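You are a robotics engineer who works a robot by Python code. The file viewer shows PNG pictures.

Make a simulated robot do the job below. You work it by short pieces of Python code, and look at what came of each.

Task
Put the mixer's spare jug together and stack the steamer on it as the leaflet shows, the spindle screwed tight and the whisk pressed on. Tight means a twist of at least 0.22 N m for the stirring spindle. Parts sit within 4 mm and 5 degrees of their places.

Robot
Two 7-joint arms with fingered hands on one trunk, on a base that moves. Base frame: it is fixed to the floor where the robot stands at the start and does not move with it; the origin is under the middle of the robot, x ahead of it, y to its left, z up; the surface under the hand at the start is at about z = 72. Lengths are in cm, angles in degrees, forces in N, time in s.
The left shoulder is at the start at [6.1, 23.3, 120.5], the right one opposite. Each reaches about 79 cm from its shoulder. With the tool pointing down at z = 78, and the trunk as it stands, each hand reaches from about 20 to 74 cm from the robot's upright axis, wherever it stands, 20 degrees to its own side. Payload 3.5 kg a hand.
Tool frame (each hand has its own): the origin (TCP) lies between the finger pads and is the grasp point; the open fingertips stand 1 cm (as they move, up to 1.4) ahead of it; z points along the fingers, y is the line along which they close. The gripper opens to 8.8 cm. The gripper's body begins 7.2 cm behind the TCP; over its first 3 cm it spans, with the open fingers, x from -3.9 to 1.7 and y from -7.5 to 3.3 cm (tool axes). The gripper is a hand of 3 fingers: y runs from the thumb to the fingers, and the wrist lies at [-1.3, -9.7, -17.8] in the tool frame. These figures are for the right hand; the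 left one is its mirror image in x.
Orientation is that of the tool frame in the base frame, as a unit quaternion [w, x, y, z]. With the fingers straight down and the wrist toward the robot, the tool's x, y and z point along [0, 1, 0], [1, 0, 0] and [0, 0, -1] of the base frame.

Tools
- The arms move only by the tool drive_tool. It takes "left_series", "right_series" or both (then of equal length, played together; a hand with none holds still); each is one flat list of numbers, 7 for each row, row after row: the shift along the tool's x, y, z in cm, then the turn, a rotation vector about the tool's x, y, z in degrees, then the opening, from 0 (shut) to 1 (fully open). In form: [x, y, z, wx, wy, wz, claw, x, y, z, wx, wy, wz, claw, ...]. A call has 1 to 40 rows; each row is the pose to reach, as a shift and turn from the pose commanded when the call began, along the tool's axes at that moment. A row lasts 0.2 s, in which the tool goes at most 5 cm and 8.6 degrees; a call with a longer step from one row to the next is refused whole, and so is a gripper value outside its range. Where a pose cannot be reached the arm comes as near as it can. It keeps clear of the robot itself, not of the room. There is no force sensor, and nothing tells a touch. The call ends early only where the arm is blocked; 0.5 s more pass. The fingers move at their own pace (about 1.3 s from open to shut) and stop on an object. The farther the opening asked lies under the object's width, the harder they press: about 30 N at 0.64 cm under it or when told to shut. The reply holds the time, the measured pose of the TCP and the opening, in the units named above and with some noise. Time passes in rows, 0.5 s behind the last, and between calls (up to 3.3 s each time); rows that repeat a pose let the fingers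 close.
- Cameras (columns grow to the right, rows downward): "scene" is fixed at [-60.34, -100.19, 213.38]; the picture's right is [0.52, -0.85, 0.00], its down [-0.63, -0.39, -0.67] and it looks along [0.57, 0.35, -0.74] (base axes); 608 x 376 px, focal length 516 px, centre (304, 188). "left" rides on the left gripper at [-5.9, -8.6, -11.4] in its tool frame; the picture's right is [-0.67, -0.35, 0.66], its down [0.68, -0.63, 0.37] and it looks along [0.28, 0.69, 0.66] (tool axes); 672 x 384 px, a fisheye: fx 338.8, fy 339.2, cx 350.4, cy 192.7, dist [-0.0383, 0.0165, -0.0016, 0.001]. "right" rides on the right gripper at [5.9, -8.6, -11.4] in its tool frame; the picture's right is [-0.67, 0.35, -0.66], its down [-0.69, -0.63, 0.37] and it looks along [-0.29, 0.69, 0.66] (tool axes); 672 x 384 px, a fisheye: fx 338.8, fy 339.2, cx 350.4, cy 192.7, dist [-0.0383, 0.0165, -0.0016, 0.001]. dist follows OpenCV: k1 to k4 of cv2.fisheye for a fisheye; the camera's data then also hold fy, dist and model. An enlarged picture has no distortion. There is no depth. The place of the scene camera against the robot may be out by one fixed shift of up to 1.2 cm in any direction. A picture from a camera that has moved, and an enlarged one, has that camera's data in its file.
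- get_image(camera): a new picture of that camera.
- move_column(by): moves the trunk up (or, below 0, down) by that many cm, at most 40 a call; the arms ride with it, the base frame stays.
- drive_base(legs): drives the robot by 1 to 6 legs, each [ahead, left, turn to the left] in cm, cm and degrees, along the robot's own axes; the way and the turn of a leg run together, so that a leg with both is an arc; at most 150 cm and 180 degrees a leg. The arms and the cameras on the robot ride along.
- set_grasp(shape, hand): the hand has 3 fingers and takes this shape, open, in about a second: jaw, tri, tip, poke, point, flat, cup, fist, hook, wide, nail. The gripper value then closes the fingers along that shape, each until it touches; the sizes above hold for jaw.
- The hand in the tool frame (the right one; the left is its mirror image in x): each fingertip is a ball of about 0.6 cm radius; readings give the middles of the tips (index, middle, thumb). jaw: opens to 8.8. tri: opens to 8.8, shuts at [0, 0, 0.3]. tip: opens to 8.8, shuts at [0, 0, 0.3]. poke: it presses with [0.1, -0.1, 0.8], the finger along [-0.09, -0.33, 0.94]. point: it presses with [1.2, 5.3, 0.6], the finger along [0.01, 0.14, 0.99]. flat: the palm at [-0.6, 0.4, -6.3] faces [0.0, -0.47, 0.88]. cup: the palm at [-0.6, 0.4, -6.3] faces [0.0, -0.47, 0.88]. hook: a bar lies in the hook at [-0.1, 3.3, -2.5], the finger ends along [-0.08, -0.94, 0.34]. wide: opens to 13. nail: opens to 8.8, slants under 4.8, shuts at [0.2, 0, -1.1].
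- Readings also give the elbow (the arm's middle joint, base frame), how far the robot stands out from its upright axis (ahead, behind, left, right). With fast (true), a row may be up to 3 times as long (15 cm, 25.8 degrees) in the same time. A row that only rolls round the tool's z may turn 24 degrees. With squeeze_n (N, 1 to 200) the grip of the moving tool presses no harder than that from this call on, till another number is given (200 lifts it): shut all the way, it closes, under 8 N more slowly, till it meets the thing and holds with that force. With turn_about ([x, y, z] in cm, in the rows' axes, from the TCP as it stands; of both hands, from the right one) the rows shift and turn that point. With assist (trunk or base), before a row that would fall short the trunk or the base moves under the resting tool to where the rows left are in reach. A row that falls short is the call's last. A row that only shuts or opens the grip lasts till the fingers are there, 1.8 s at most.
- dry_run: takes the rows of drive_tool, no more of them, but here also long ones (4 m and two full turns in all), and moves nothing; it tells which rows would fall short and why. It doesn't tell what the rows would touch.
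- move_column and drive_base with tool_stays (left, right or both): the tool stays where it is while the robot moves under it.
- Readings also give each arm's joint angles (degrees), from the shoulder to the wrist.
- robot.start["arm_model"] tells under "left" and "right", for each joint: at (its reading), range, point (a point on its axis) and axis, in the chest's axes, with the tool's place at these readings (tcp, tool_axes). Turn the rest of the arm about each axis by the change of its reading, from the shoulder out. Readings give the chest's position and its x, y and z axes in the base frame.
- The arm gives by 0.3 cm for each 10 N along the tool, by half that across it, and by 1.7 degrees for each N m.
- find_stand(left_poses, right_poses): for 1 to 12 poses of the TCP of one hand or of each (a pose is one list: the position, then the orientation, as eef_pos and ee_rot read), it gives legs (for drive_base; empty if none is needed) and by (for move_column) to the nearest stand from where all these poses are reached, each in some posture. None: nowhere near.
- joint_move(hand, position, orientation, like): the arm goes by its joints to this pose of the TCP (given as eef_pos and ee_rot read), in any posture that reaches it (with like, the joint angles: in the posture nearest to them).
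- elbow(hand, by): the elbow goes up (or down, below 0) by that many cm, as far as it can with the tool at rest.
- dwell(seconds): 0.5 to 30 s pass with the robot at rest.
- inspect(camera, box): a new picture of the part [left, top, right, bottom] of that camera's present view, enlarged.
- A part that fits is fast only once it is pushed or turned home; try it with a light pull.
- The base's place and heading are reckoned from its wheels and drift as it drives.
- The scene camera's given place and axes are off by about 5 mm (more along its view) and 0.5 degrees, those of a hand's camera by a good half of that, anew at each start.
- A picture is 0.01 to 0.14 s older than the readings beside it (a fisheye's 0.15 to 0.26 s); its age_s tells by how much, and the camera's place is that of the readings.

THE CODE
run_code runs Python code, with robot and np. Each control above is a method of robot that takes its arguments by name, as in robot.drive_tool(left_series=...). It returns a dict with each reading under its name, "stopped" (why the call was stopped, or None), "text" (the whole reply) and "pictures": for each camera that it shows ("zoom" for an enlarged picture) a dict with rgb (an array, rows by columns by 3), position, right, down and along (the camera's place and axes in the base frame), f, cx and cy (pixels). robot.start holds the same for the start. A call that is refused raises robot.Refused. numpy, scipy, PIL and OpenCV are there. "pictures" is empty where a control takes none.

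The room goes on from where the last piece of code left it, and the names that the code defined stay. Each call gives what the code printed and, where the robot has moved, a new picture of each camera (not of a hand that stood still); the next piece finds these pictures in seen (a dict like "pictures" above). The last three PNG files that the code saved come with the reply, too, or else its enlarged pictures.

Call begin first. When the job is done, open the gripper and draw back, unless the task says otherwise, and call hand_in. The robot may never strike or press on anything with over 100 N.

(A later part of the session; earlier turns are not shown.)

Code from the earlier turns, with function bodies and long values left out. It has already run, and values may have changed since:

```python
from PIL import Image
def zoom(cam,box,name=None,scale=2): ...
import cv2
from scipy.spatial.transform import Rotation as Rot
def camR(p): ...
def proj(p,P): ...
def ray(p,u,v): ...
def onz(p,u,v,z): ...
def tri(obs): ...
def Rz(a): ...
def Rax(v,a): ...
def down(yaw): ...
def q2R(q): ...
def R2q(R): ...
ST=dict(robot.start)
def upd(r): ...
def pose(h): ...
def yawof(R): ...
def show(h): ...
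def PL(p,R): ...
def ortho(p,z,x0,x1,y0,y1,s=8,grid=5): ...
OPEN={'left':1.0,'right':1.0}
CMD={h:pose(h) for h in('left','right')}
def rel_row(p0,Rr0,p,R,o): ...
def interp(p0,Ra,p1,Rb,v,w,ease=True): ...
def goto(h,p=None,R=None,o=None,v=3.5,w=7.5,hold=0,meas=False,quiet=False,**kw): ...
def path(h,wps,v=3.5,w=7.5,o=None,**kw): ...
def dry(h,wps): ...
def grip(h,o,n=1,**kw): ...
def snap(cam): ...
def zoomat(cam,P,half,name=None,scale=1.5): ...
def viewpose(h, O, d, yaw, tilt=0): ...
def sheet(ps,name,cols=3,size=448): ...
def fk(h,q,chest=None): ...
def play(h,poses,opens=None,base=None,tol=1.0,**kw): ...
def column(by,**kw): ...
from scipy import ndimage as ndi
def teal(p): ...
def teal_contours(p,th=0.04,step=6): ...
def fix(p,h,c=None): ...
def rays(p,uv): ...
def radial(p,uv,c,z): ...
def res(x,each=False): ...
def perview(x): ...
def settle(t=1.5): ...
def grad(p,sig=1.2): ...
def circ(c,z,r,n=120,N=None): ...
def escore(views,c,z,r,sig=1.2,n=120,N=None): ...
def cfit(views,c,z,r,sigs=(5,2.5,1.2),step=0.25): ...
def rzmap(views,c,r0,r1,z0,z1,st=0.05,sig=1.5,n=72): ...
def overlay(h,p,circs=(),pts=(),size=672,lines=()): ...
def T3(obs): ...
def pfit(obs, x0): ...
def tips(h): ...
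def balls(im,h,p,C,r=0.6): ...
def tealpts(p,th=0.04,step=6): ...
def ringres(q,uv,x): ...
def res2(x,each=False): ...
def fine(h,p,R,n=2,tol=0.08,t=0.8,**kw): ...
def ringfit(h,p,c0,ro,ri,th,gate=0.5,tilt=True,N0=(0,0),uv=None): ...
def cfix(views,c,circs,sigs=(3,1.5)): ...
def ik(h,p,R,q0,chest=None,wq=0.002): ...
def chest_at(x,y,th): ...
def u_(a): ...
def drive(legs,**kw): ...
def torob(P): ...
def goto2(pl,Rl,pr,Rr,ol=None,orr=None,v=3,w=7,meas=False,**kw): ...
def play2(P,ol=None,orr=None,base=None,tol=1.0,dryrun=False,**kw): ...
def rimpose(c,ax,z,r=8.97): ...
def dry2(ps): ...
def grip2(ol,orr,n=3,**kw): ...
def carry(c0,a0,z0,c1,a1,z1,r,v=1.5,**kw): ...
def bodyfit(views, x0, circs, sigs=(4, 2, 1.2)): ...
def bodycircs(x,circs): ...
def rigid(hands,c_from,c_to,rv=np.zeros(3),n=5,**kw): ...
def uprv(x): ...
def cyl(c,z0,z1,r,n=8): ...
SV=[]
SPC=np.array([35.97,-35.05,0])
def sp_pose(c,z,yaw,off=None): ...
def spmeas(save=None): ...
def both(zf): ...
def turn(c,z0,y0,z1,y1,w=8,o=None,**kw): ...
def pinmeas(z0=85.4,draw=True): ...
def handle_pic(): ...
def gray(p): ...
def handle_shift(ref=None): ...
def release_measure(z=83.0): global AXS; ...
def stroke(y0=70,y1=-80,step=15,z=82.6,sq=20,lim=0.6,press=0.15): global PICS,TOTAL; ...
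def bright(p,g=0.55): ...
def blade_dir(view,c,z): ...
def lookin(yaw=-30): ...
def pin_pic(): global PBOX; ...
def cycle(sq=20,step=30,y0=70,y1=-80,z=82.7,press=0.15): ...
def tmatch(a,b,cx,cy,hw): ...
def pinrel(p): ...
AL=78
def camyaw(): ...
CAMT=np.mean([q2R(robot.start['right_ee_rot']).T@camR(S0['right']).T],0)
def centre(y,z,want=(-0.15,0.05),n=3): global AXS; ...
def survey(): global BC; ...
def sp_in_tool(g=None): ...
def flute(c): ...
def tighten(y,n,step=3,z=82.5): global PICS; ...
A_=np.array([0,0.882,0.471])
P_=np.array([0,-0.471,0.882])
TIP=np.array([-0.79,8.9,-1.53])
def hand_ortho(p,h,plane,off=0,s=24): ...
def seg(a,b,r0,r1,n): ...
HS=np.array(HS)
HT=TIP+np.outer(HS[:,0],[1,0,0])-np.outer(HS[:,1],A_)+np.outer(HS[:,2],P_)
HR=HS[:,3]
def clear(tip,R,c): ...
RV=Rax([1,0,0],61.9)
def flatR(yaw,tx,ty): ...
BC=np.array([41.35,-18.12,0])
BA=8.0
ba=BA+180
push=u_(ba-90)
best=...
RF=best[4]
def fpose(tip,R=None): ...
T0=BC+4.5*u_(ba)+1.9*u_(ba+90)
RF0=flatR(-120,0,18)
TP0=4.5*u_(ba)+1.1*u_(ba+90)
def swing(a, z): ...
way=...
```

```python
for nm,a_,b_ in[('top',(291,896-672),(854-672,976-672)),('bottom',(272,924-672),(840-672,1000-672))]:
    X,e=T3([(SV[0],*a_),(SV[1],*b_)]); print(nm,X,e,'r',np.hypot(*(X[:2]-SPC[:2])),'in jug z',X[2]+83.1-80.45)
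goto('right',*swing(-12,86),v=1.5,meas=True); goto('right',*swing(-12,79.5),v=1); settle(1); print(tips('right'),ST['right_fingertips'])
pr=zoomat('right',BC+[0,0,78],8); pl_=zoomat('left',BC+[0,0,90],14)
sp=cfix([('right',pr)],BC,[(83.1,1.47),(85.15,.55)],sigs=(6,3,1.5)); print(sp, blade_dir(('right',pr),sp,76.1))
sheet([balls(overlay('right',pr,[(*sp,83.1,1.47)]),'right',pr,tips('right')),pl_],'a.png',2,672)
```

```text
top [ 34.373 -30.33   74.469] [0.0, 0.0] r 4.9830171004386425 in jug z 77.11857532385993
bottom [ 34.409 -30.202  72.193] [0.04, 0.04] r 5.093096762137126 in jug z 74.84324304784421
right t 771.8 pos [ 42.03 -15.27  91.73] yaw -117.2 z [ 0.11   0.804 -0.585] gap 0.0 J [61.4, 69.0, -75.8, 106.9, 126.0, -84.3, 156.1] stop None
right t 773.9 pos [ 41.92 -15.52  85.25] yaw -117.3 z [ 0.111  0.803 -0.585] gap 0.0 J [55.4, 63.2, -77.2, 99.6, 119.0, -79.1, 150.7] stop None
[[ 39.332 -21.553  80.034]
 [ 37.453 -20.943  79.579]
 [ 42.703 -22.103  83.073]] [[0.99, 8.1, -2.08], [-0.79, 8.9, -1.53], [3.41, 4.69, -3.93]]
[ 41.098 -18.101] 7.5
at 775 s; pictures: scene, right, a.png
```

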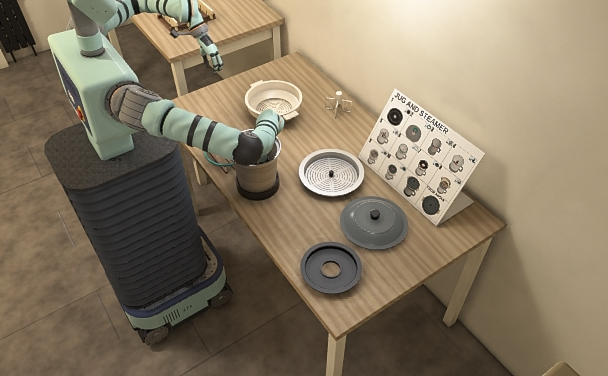

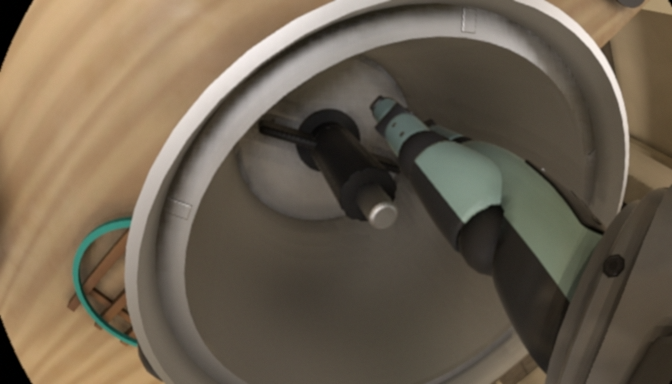

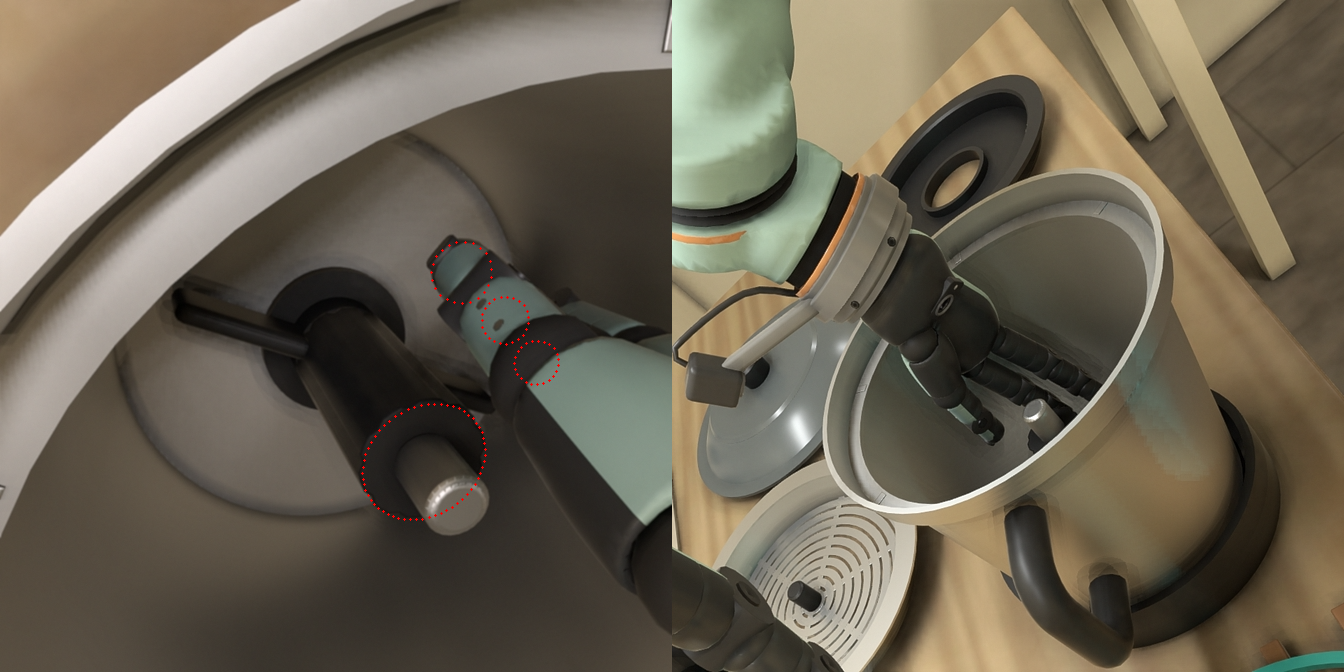

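```python
goto('right',*swing(-12,76.3),v=0.8); settle(0.7); print(tips('right'),ST['right_fingertips'],snap('right')['position'])
GL=np.array([41.33,-18.08,0])+9.05*u_(AL)
goto('left',GL+[0,0,100],AL+180,meas=True,o=0.3,quiet=True); goto('left',GL+[0,0,93],AL+180,meas=True,v=2,quiet=True); settle(1)
goto('left',GL+[0,0,90.9],AL+180,meas=True,v=0.8); grip('left',0.12,1,squeeze_n=20); grip('left',0,4,squeeze_n=20)
goto('left',GL+[0,0,90.25],AL+180,v=0.3); settle(0.7); show('left'); show('right')
pr=zoomat('right',BC+[0,0,78],8); pl_=zoomat('left',BC+[0,0,86],12)
sheet([balls(overlay('right',pr),'right',pr,tips('right')),pl_],'a.png',2,672)
```

```text
right t 776.6 pos [ 41.94 -15.36  82.04] yaw -117.2 z [ 0.11   0.805 -0.584] gap 0.0 J [52.7, 59.8, -77.7, 94.9, 116.1, -76.7, 147.8] stop None
[[ 39.342 -21.423  76.804]
 [ 37.463 -20.813  76.349]
 [ 42.713 -21.973  79.843]] [[0.99, 8.1, -2.08], [-0.79, 8.9, -1.53], [3.41, 4.69, -3.93]] [ 49.47 -22.09  93.5 ]
left t 784.3 pos [43.25 -9.25 90.77] yaw -101.9 z [ 0.     0.002 -1.   ] gap 2.74 J [63.7, 16.2, -71.7, 95.3, 71.3, -65.0, 30.0] stop None
left t 785.6 pos [43.26 -9.25 90.77] yaw -101.9 z [ 0.     0.002 -1.   ] gap 1.11 J [63.7, 16.3, -71.7, 95.3, 71.3, -65.0, 30.0] stop None
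left t 786.7 pos [43.13 -9.22 90.75] yaw -102.1 z [ 0. -0. -1.] gap 0.55 J [63.6, 16.2, -71.7, 95.3, 71.3, -64.9, 29.9] stop None
left t 788.1 pos [43.19 -9.18 90.68] yaw -101.8 z [ 0.002 -0.004 -1.   ] gap 0.46 J [63.3, 16.0, -71.8, 94.8, 70.9, -64.4, 29.5] stop None
left t 788.8 pos [43.24 -9.2  90.68] yaw -101.8 z [-0.    -0.004 -1.   ] gap 0.45 J [63.4, 16.0, -71.8, 94.9, 71.0, -64.4, 29.5] stop None
right t 788.8 pos [ 41.99 -15.47  82.05] yaw -117.2 z [ 0.11   0.804 -0.585] gap 0.0 J [52.5, 59.4, -77.8, 94.4, 116.0, -76.6, 147.6] stop None
at 789 s; pictures: scene, right, left, a.png
```

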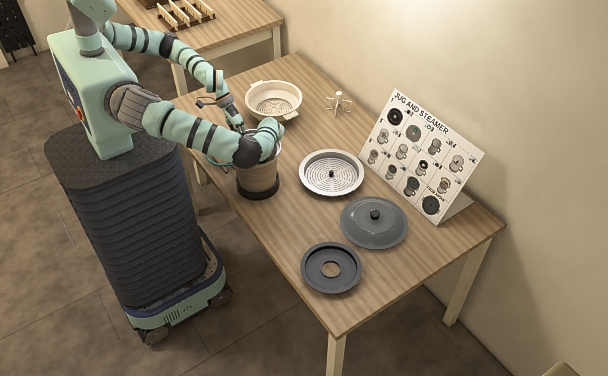

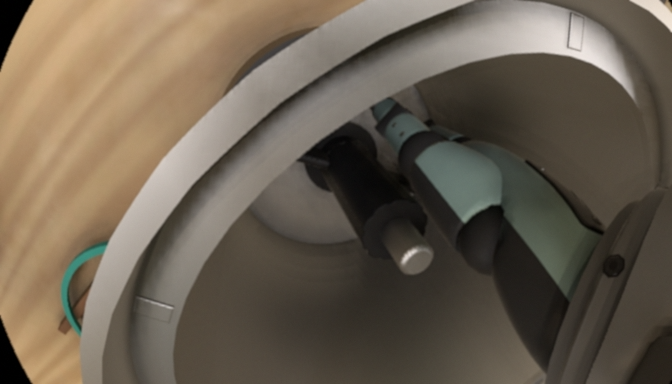

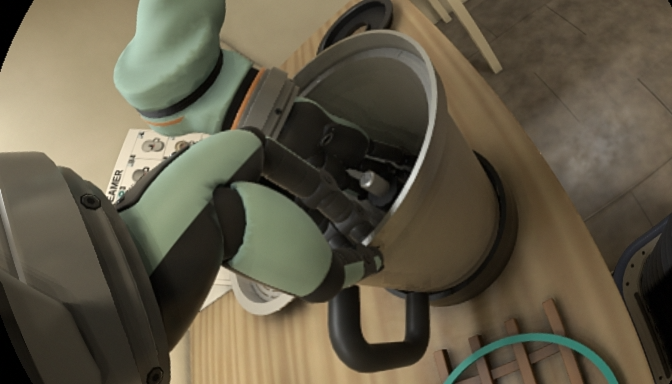

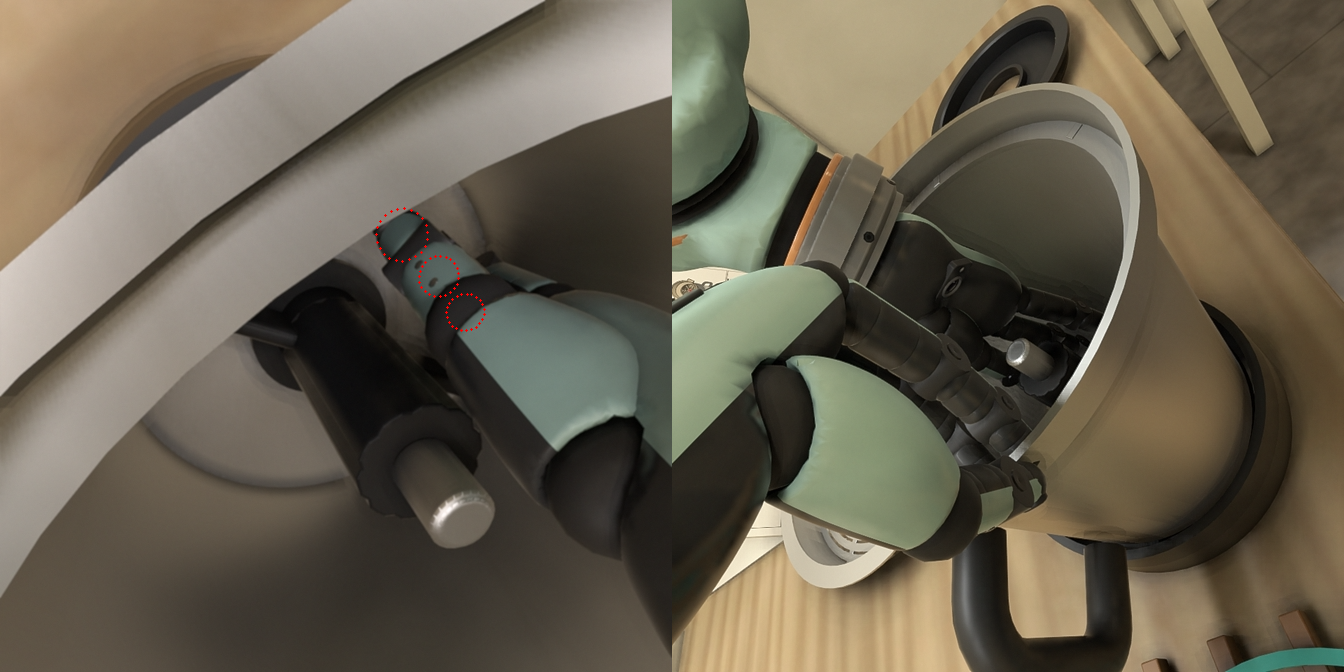

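```python
def camRtool():
    M=camR(snap('right')).T@CAMT.T; U,_,Vt=np.linalg.svd(M); return U@Vt
def flute2():
    pr=zoomat('right',BC+[0,0,83.5],2.8); V_=[('right',pr)]; q=fix(pr,'right'); best=None
    for dx in np.arange(-0.75,0.76,0.15):
        for dy in np.arange(-0.75,0.76,0.15):
            c=BC[:2]+[dx,dy]; e=escore(V_,c,83.1,1.47,4,60)+0.6*escore(V_,c,83.1,0.72,4,60)+0.8*escore(V_,c,85.1,0.55,4,60)
            if best is None or e>best[0]: best=(e,c)
    c=cfix(V_,best[1],[(83.1,1.47),(85.1,0.55),(83.1,0.72)],sigs=(3,))
    im=ortho(q,83.1,c[0]-2,c[0]+2,c[1]-2,c[1]+2,s=80,grid=0); im=Image.fromarray((255*(np.array(im)/255.)**0.5).astype(np.uint8))
    return c,im
LOG=[]; FL=[]
def pstep(a,pic=True):
    goto('right',*swing(a,76.3),quiet=True); settle(0.6)
    pt,_=pose('right'); Rm=camRtool(); pc,Rc=CMD['right']; ft=np.array(ST['right_fingertips'])
    rv=np.degrees(Rot.from_matrix(Rm@Rc.T).as_rotvec()); f=-Rz(-a)@push; m=np.cross(Rc@TIP/100,f)*1.7
    F=rv@m/(m@m); tp=pt+Rm@ft[1]; d=tp[:2]-BC[:2]
    c,im=flute2(); FL.append(im)
    print('a',a,'Frot %.1f'%F,'Ftr %.1f'%((pt-pc)@f/0.018),'rv',np.round(rv,2),'mid',ft[1],'idx',ft[0],'tip r %.2f ang %.1f'%(np.hypot(*d),np.degrees(np.arctan2(d[1],d[0]))%360),'c',np.round(c,2),'L',np.round(pose('left')[0]-CMD['left'][0],2))
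    LOG.append((a,F,tp)); return F
Fs=[pstep(a) for a in(-10,-8,-6,-4)]; F0=np.mean(Fs[1:])
for a in range(-2,15,2):
    F=pstep(a)
    if F-F0>6.5: break
sheet(FL,'a.png',4,320)
```

```text
a -10 Frot 0.5 Ftr 10.5 rv [0.02 0.   0.13] mid [-0.79  8.9  -1.53] idx [ 0.99  8.1  -2.08] tip r 4.63 ang 214.3 c [ 41.11 -17.98] L [ 0.12 -0.05  0.25]
a -8 Frot 0.1 Ftr 12.9 rv [-0.04  0.1   0.01] mid [-0.79  8.9  -1.53] idx [ 0.99  8.1  -2.08] tip r 4.72 ang 212.4 c [ 41.07 -18.11] L [ 0.12 -0.05  0.25]
a -6 Frot -1.0 Ftr 9.3 rv [ 0.1   0.12 -0.07] mid [-0.79  8.9  -1.53] idx [ 0.99  8.1  -2.08] tip r 4.66 ang 209.5 c [ 41.01 -18.03] L [-0.02  0.02  0.25]
a -4 Frot -0.7 Ftr 14.6 rv [0.21 0.03 0.06] mid [-0.79  8.9  -1.53] idx [ 0.99  8.1  -2.08] tip r 4.82 ang 208.2 c [ 40.84 -17.99] L [-0.02  0.02  0.25]
a -2 Frot -1.7 Ftr 16.1 rv [ 0.26  0.2  -0.05] mid [-0.79  8.9  -1.53] idx [ 0.99  8.1  -2.08] tip r 4.73 ang 206.7 c [ 41.08 -18.07] L [-0.02  0.02  0.25]
a 0 Frot -1.4 Ftr 12.0 rv [ 0.23  0.08 -0.05] mid [-0.79  8.9  -1.53] idx [ 0.99  8.1  -2.08] tip r 4.72 ang 203.8 c [ 41.02 -18.13] L [-0.02  0.02  0.25]
a 2 Frot 0.4 Ftr 11.8 rv [-0.1  -0.16 -0.03] mid [-0.79  8.9  -1.53] idx [ 0.99  8.1  -2.08] tip r 4.63 ang 202.6 c [ 40.95 -17.98] L [-0.02  0.02  0.25]
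a 4 Frot -0.1 Ftr 10.9 rv [-0.06 -0.07 -0.08] mid [-0.79  8.9  -1.53] idx [ 0.99  8.1  -2.08] tip r 4.88 ang 199.4 c [ 41.09 -18.01] L [-0.02  0.02  0.25]
a 6 Frot 0.7 Ftr 1.1 rv [-0.09 -0.27  0.05] mid [-0.89  9.04 -1.6 ] idx [ 0.99  8.1  -2.08] tip r 4.81 ang 196.1 c [ 40.97 -17.94] L [-0.07  0.05  0.24]
a 8 Frot 0.9 Ftr 12.1 rv [-0.2  -0.14 -0.01] mid [-0.84  9.04 -1.83] idx [ 0.99  8.1  -2.08] tip r 4.91 ang 198.6 c [ 40.88 -17.95] L [-0.1  -0.    0.28]
a 10 Frot 2.4 Ftr 13.5 rv [-0.13 -0.14  0.34] mid [-0.95  9.05 -1.7 ] idx [ 0.99  8.1  -2.08] tip r 4.98 ang 195.1 c [ 41.09 -18.06] L [0.04 0.09 0.41]
a 12 Frot 3.1 Ftr 19.4 rv [-0.32  0.17  0.3 ] mid [-0.8   8.96 -1.65] idx [ 0.99  8.1  -2.08] tip r 4.80 ang 195.7 c [ 40.92 -17.97] L [0.04 0.09 0.42]
a 14 Frot 5.1 Ftr 15.8 rv [-0.42  0.23  0.57] mid [-0.8   8.88 -1.63] idx [ 0.99  8.1  -2.08] tip r 4.88 ang 192.5 c [ 40.87 -17.94] L [0.15 0.01 0.4 ]
at 805 s; pictures: scene, right, a.png
```

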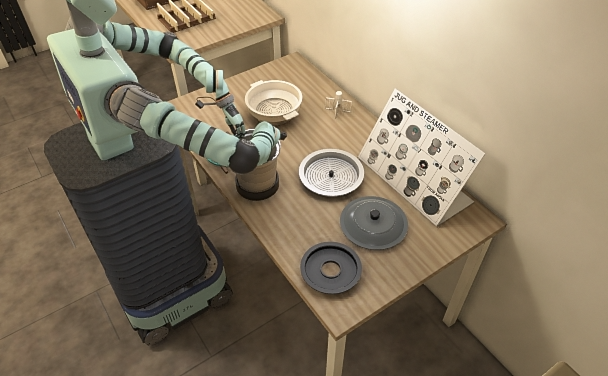

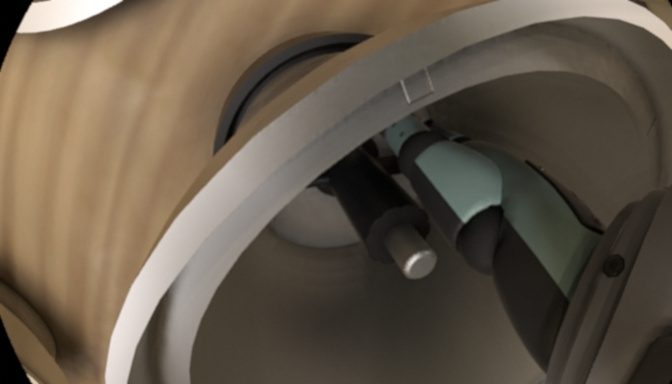

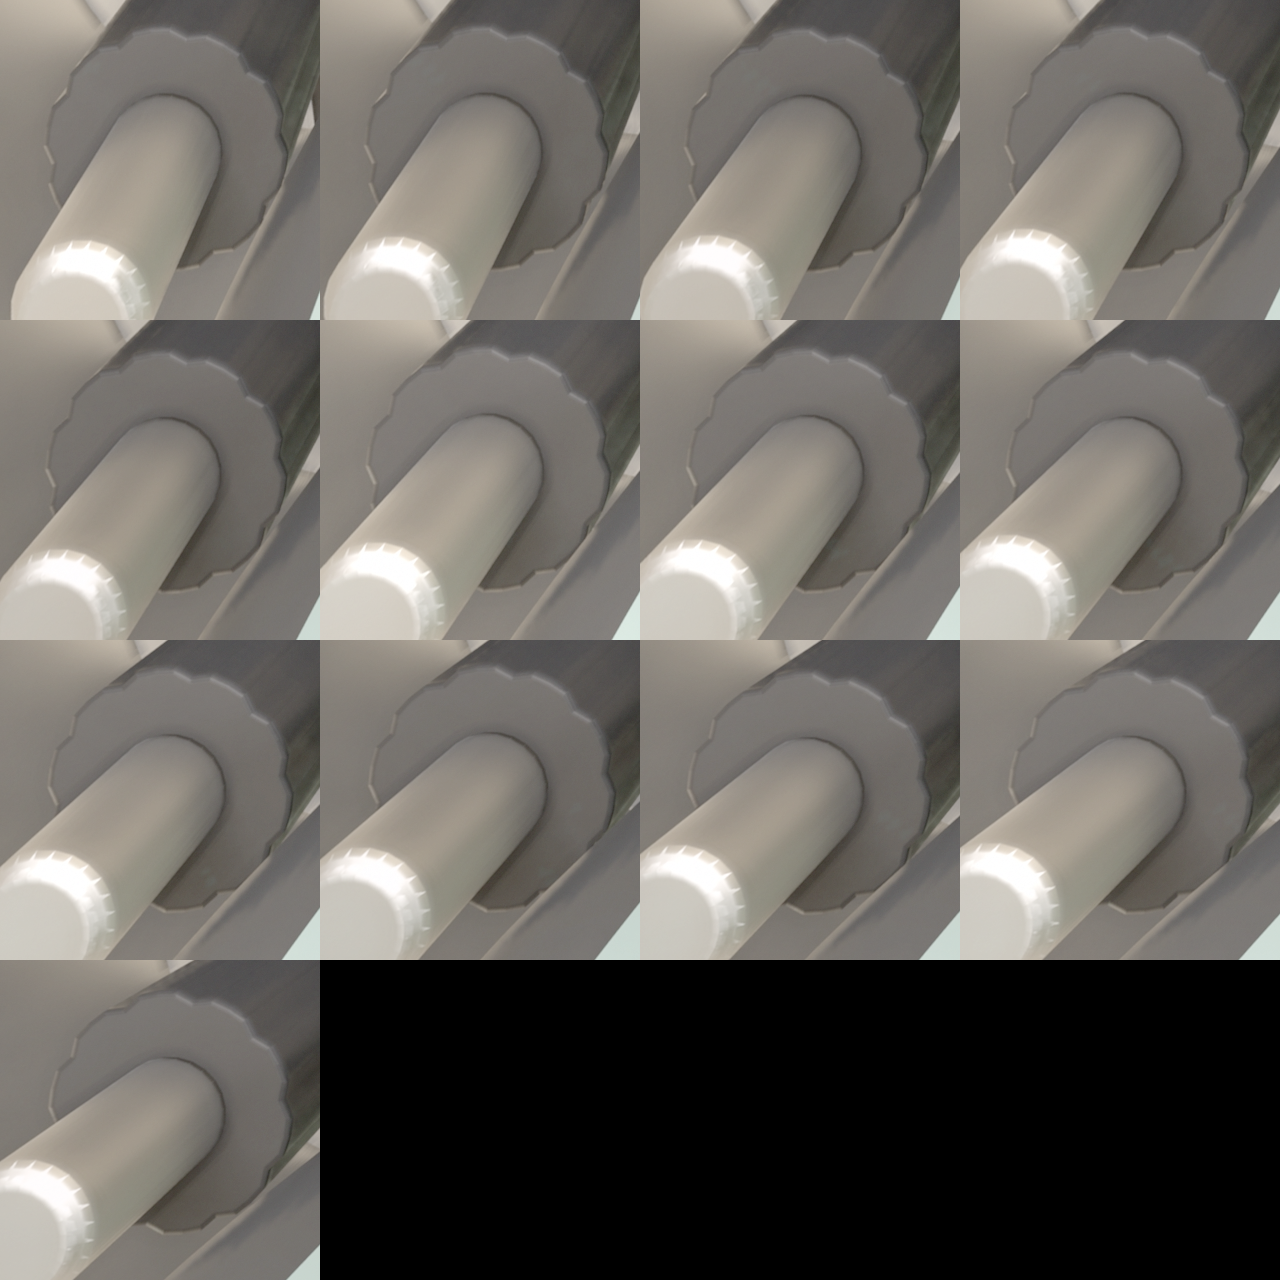

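```python
def flang(im):
    g=cv2.GaussianBlur(np.array(im).astype(np.float32).mean(-1),(0,0),1.2)
    A=np.arange(-120,80,1.); rs=np.arange(1.25,1.7,0.008); re=[]
    for an in A:
        u=(160-80*rs*np.sin(np.radians(an))).astype(np.float32); v=(160-80*rs*np.cos(np.radians(an))).astype(np.float32)
        pf=cv2.remap(g,u[None],v[None],cv2.INTER_LINEAR)[0]; re.append(rs[np.argmin(np.gradient(ndi.gaussian_filter1d(pf,2)))])
    re=np.array(re); re-=np.polyval(np.polyfit(A,ndi.median_filter(re,9),3),A); re=np.clip(re,-.07,.07)
    f=np.mean(re*np.exp(1j*np.radians(A)*12)); return round(float(np.degrees(np.angle(f))/12),1)
print([flang(i) for i in FL])
n0=len(FL)
for a in range(16,31,2):
    F=pstep(a); print('   flutes',flang(FL[-1]))
    if F+0.5>8.5 or F<LOG[-2][1]-2.5: break
sheet([FL[0]]+FL[n0:],'a.png',4,320)
```

```text
[4.4, 4.5, 3.8, 6.4, 6.4, 4.8, 1.5, 5.1, 1.6, 4.9, -2.8, -2.7, -3.5]
a 16 Frot 5.4 Ftr 18.2 rv [-0.56 -0.14  0.55] mid [-0.91  8.9  -1.72] idx [ 0.99  8.1  -2.08] tip r 4.92 ang 191.0 c [ 40.94 -17.8 ] L [ 0.09 -0.1   0.24]
   flutes -5.1
a 18 Frot 7.9 Ftr 17.4 rv [-0.76  0.18  0.81] mid [-0.88  9.03 -1.73] idx [ 0.99  8.1  -2.08] tip r 5.07 ang 189.7 c [ 40.82 -17.76] L [ 0.1  -0.09  0.24]
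   flutes -5.7
a 20 Frot 7.7 Ftr 26.6 rv [-0.9   0.2   0.62] mid [-0.85  8.91 -1.74] idx [ 0.99  8.1  -2.08] tip r 4.98 ang 189.8 c [ 40.85 -17.82] L [ 0.11 -0.08  0.25]
   flutes -6.9
a 22 Frot 9.6 Ftr 23.6 rv [-0.9   0.27  0.98] mid [-0.89  8.98 -1.66] idx [ 0.99  8.1  -2.08] tip r 4.80 ang 187.8 c [ 40.81 -17.66] L [ 0.25 -0.    0.25]
   flutes -7.5
at 810 s; pictures: scene, right, a.png
```

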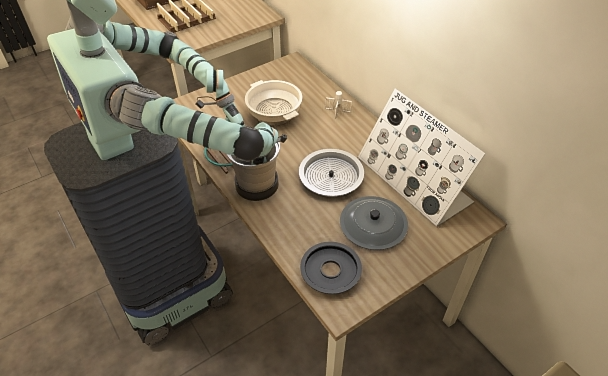

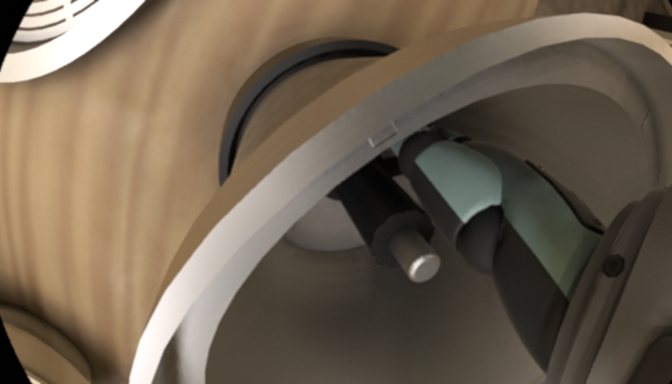

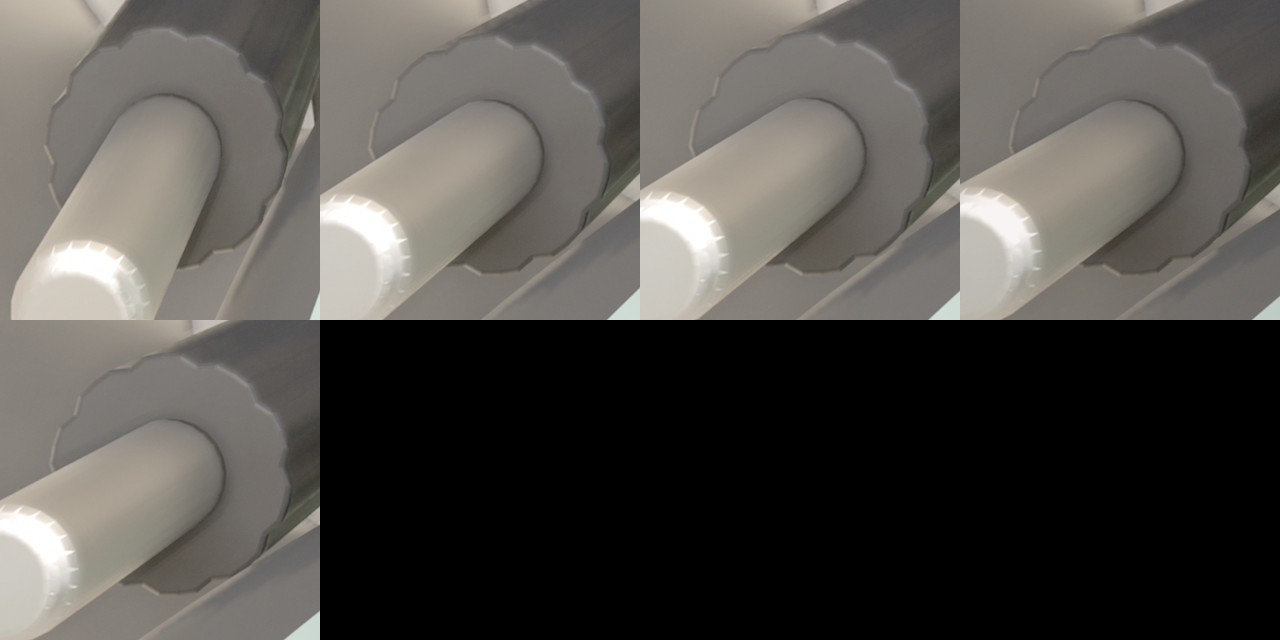

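```python
play('right',[swing(a,76.3) for a in np.linspace(20,-4,9)]); settle(0.4); print(ST['right_fingertips'])
goto('right',*swing(-6,80),v=1); goto('right',*swing(-10,95),v=2)
goto('left',GL+[0,0,90.8],AL+180,v=0.3,quiet=True); grip('left',0.33,2); goto('left',GL+[0,0,95],AL+180,v=1.5,quiet=True); goto('left',[53,4,105],-100,meas=True)
path('right',way[2::-1],v=2.5,w=6)
goto('right',[44,-22,101],0,meas=True)
r=upd(robot.set_grasp(shape='jaw',hand='right')); OPEN['right']=1.0; CMD['right']=pose('right'); grip('right',0.5,1)
a,ha,sp=survey()
```

```text
Traceback (most recent call last):
  File "code79", line 2, in <module>
    play('right',[swing(a,76.3) for a in np.linspace(20,-4,9)]); settle(0.4); print(ST['right_fingertips'])
                                                                 ~~~~~~^^^^^
  File "code16", line 3, in settle
    return upd(robot.dwell(seconds=t))
               ~~~~~~~~~~~^^^^^^^^^^^
Refused: 0.4 is not a number from 0.5 to 30
at 812 s; pictures: scene, right
```

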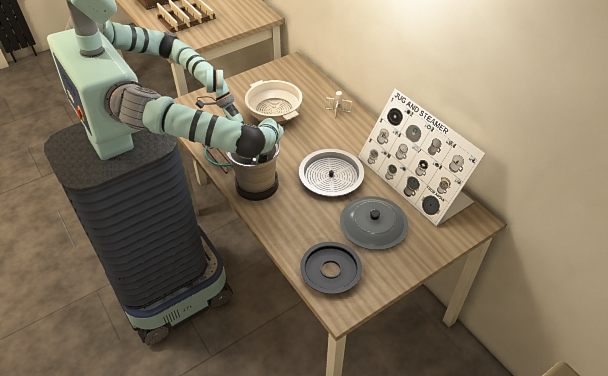

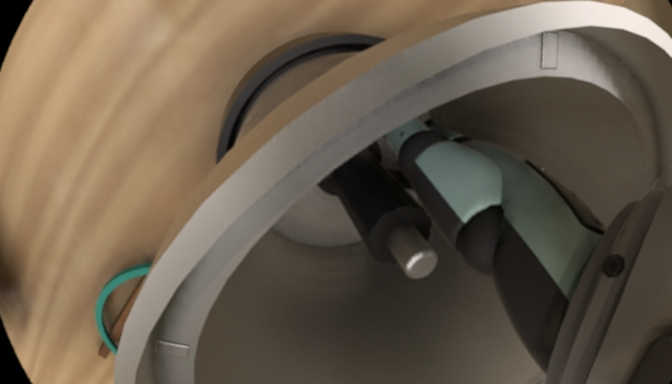

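```python
goto('right',*swing(-6,80),v=1); goto('right',*swing(-10,95),v=2)
goto('left',GL+[0,0,90.8],AL+180,v=0.3,quiet=True); grip('left',0.33,2); goto('left',GL+[0,0,95],AL+180,v=1.5,quiet=True); goto('left',[53,4,105],-100,meas=True)
path('right',way[2::-1],v=2.5,w=6)
goto('right',[44,-22,101],0,meas=True)
r=upd(robot.set_grasp(shape='jaw',hand='right')); OPEN['right']=1.0; CMD['right']=pose('right'); grip('right',0.5,1)
a,ha,sp=survey()
```

```text
right t 813.3 pos [ 42.28 -15.47  85.67] yaw -123.2 z [ 0.195  0.787 -0.585] gap 0.0 J [65.2, 65.0, -91.3, 100.9, 121.2, -66.5, 150.6] stop None
right t 815.6 pos [ 42.05 -15.33 100.85] yaw -119.2 z [ 0.137  0.801 -0.583] gap 0.0 J [81.9, 76.9, -88.2, 112.7, 139.5, -83.6, 157.2] stop None
left t 818.3 pos [43.27 -9.18 90.71] yaw -101.8 z [ 0. -0. -1.] gap 2.93 J [63.5, 16.3, -71.8, 95.3, 71.2, -64.8, 29.9] stop None
left t 821.9 pos [ 52.85   4.09 105.1 ] yaw -100.2 z [-0.    -0.004 -1.   ] gap 2.94 J [69.6, 49.4, -57.8, 118.1, 100.4, -72.4, 24.9] stop None
right t 827.9 pos [ 35.6  -23.5  101.24] yaw -0.1 z [-0.505  0.    -0.863] gap 0.0 J [60.3, 87.6, -61.2, 125.4, 112.8, -88.4, 54.5] stop None
right t 829.8 pos [ 44.04 -21.83 100.95] yaw 0.2 z [ 0.008  0.003 -1.   ] gap 0.0 J [48.0, 85.9, -52.8, 129.6, 75.9, -58.4, 57.2] stop None
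right t 832.2 pos [ 44.03 -21.83 100.94] yaw 0.2 z [ 0.003  0.003 -1.   ] gap 4.26 J [48.1, 85.9, -52.8, 129.6, 76.0, -58.4, 57.2] stop None
jug [ 40.839 -17.636] [array([ 41.11 , -18.018]), array([ 40.845, -17.621])]
blade 5.0
spindle [ 40.949 -17.735]
handle 50.5 blade-handle -45.5
at 835 s; pictures: scene, right, left, a.png
```

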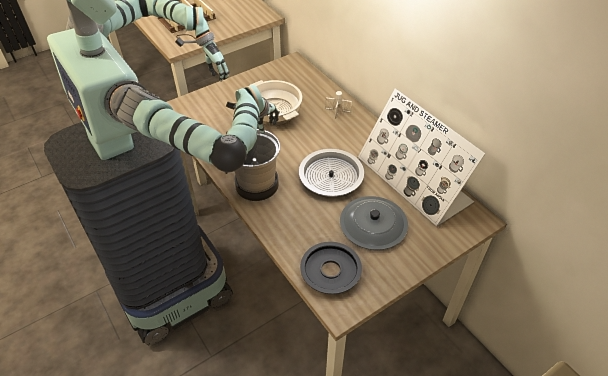

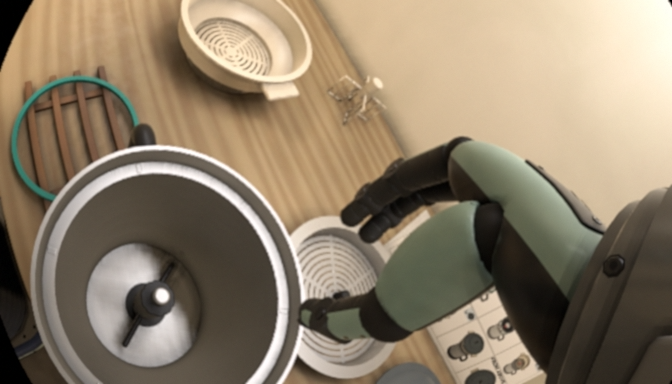

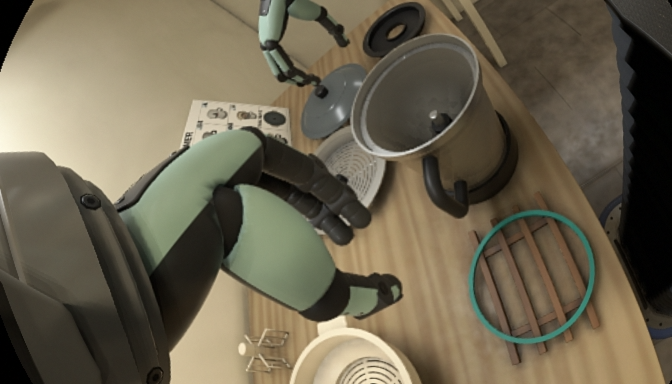

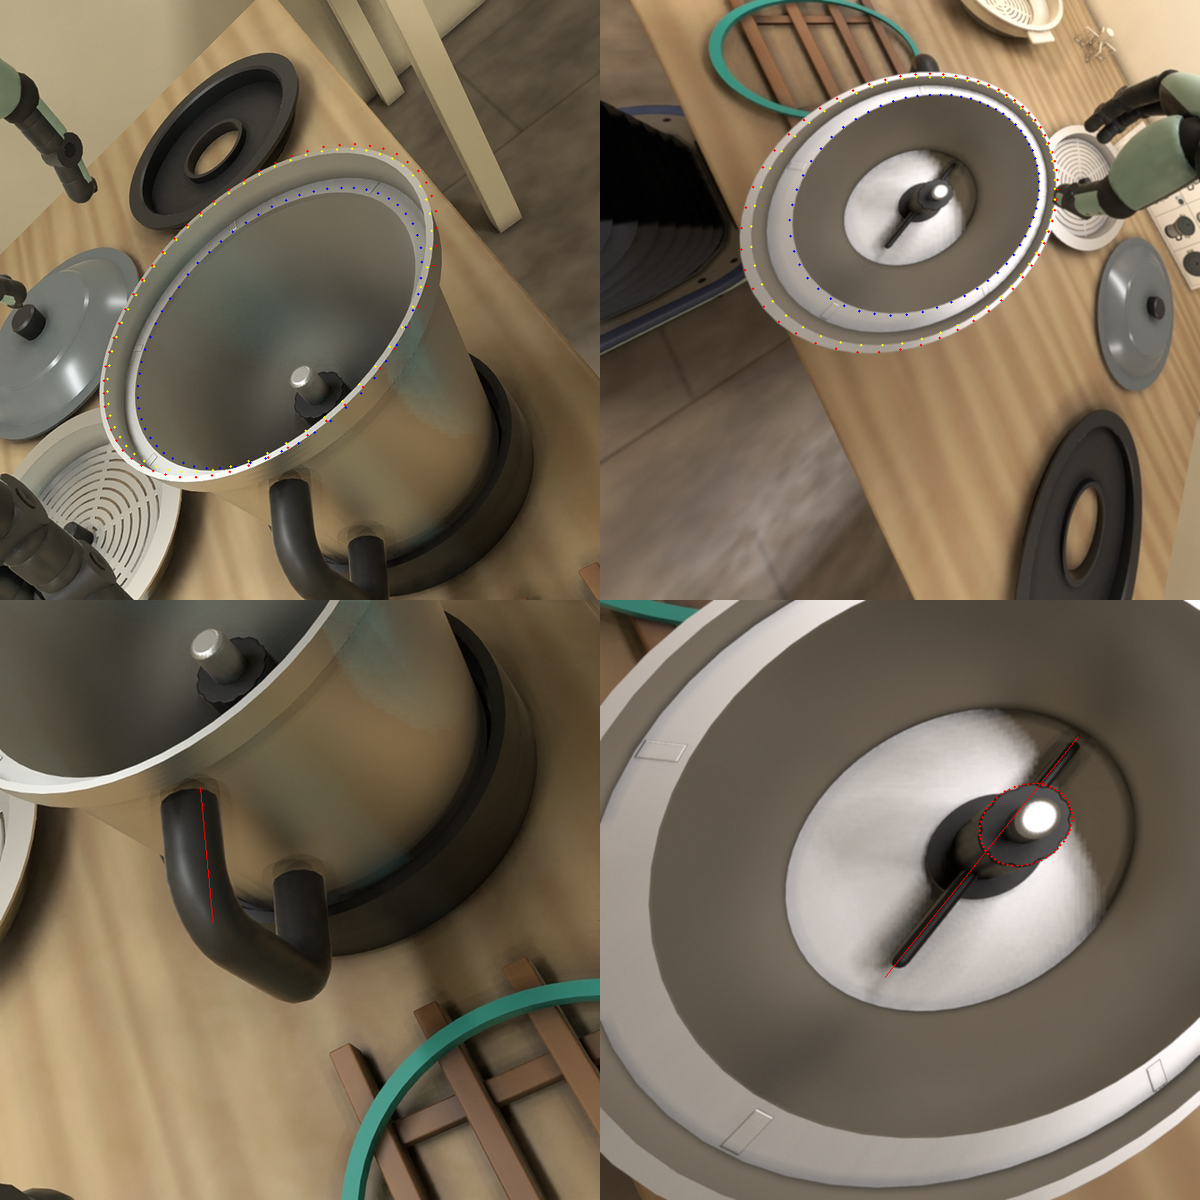

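```python
BC=np.array([40.95,-17.77,0])
LF=np.array([70,-64,86.])
pp,R=viewpose('right',LF,42,-40,-40); print(pp); dry('right',[(pp,R)])
goto('right',pp,R,meas=True); settle(1.5)
p=zoomat('right',LF,27,'a.png',2)
```

```text
[ 46.755 -53.297  99.322]
every row is in reach
right fingertips at the last pose, as now bent (base frame): [[48.7, -54.5, 100.9], [47.8, -55.6, 101.0], [45.1, -52.1, 97.3]]
right t 837.3 pos [ 47.15 -53.19  99.26] yaw -39.7 z [ 0.499 -0.413 -0.762] gap 4.29 J [16.5, 67.7, -21.0, 87.5, -1.4, -29.5, 89.8] stop None
at 839 s; pictures: scene, right, a.png
```

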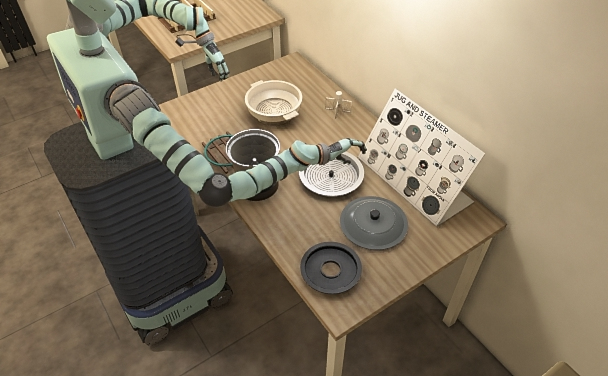

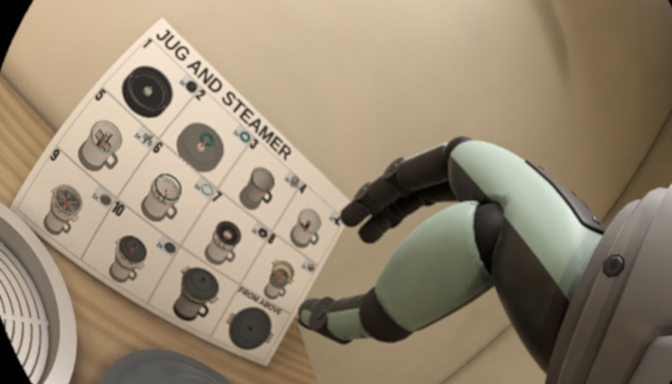

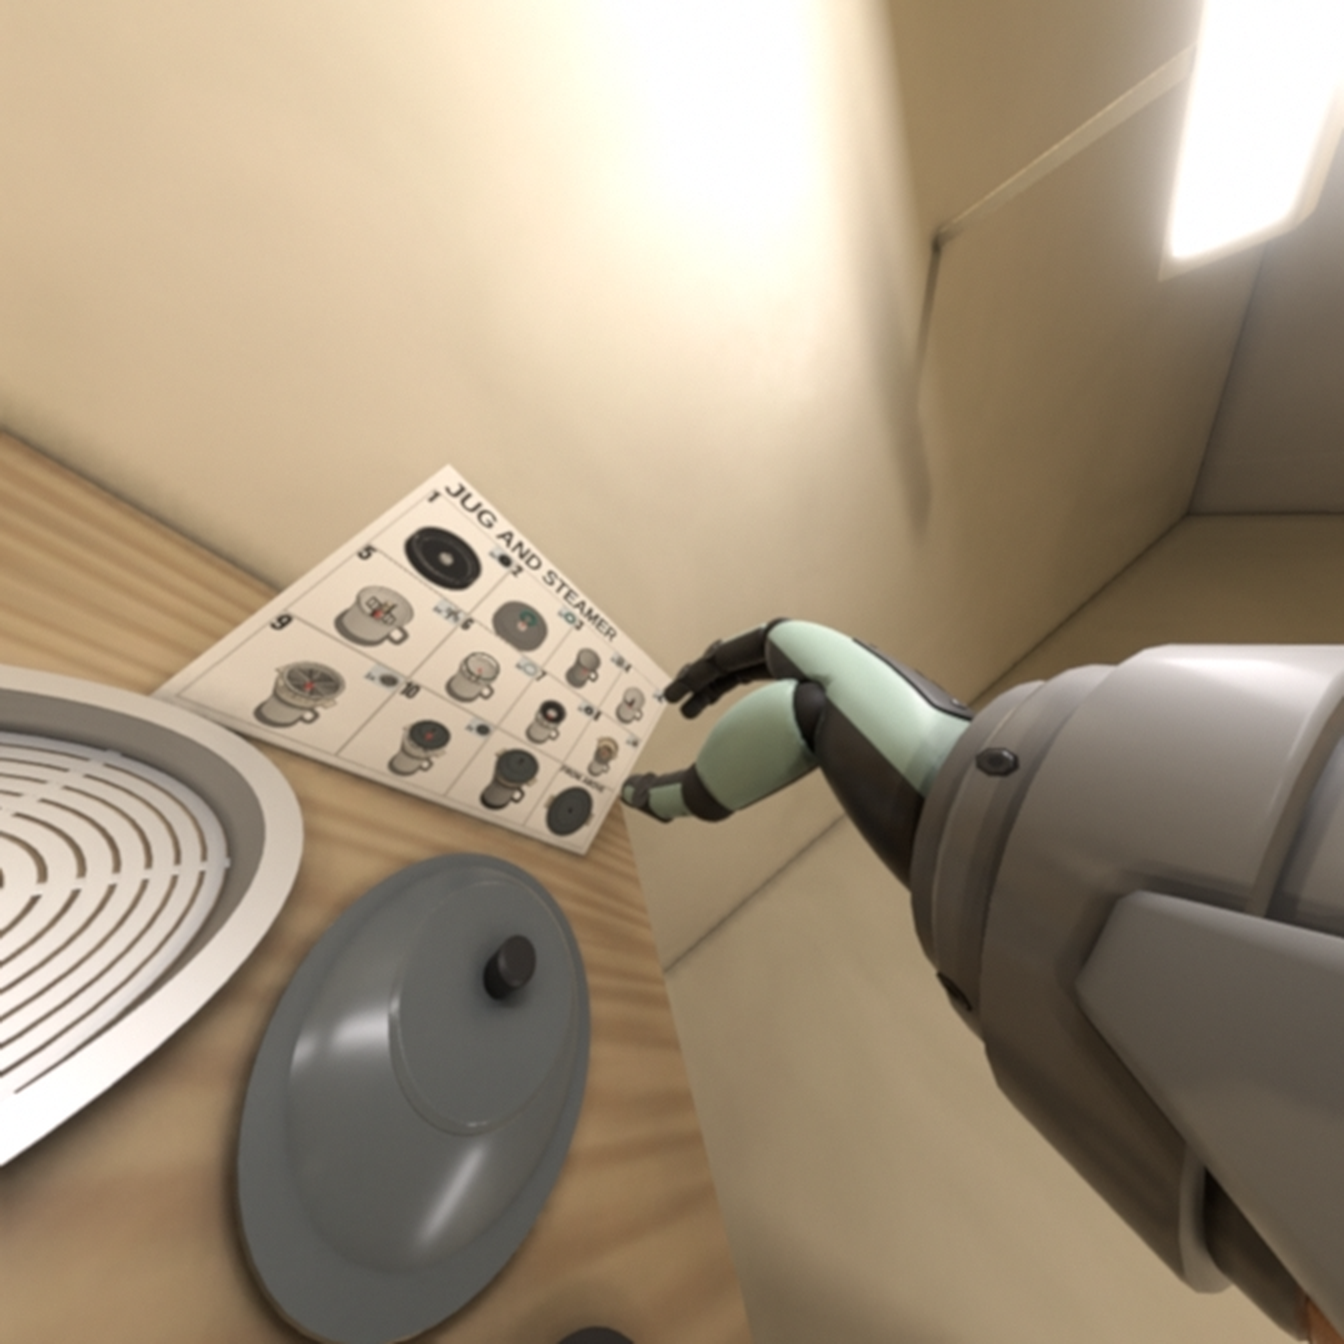

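```python
pf=snap('right')
def panel(u,v,hw=36):
    p=zoom('right',[u-hw,v-hw,u+hw,v+hw])
    # re-render looking straight at the panel, upright
    o,d=ray(pf,u,v); rt=np.cross(d,[0,0,1]); rt/=np.linalg.norm(rt); dn=np.cross(d,rt)
    g=np.linspace(-1,1,448)*hw/339*0.95; X,Y=np.meshgrid(g,g)
    uv=proj(p,o+d+X.reshape(-1,1)*rt+Y.reshape(-1,1)*dn).astype(np.float32)
    return Image.fromarray(cv2.remap(np.ascontiguousarray(p['rgb']),uv[:,0].reshape(X.shape),uv[:,1].reshape(X.shape),cv2.INTER_AREA))
sheet([panel(*a) for a in[(306,227,26),(101,144),(161,196,32),(224,241,30),(280,279,26),(63,208,34),(128,257,32),(196,291,34),(251,326,34)]],'a.png',3,448)
```

```text
at 839 s; pictures: a.png
```

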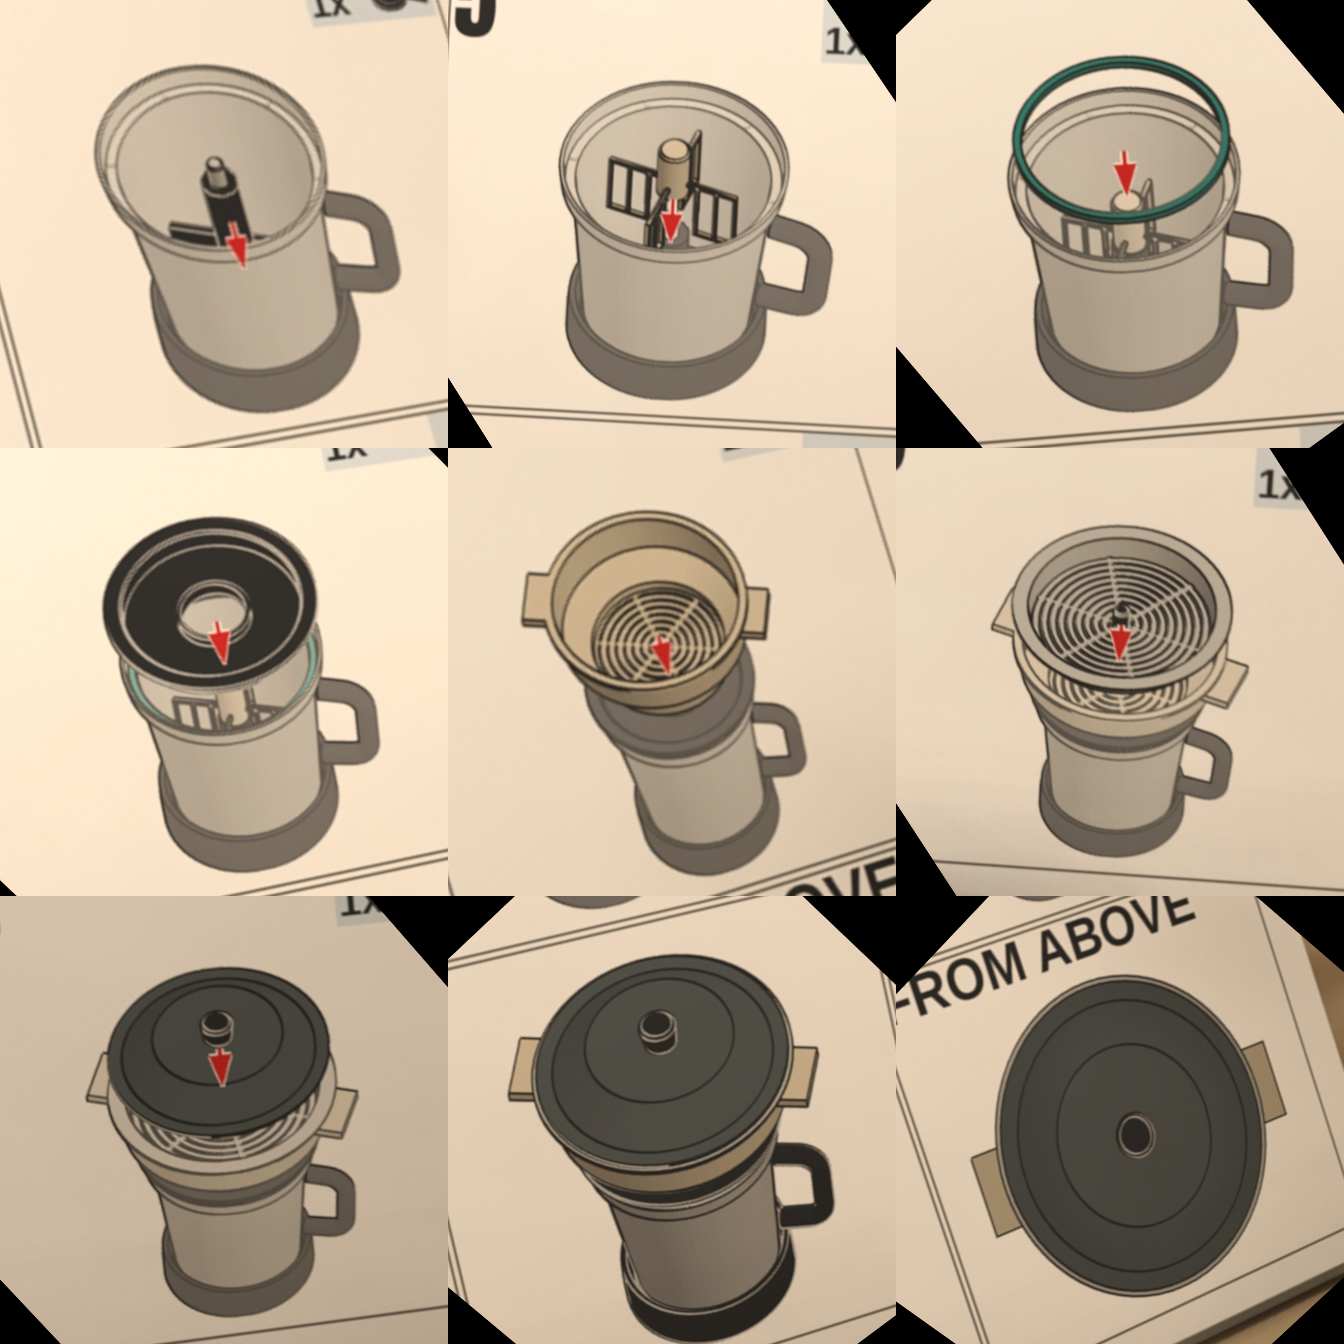

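```python
goto('right',[45,-25,104],-10,meas=True)
drive([[-0.5,0,0],[0,0,70]])
settle(0.5)
WH=np.array([94.4,-23.4,0])
print(robot.find_stand(right_poses=[PL(WH+[0,0,79.5],down(-24)),PL(WH+[0,0,92],down(-24))])['text'])
zoom('scene',[20,30,360,300],'a.png',2)
```

```text
right t 841.4 pos [ 45.   -24.7  104.07] yaw -10.0 z [ 0.002  0.001 -1.   ] gap 4.29 J [47.6, 85.9, -45.7, 127.1, 81.1, -68.0, 65.5] stop None
robot [15.81, 18.73, 46.6] L [41.35, 48.9, 105.11] R [66.18, 31.93, 104.22] [49.9, 26.2, 45.8, 58.8]
legs: [[0.0, -7.5, 0.0]]
by: -20.0
at 846 s; pictures: scene, right, left, a.png
```

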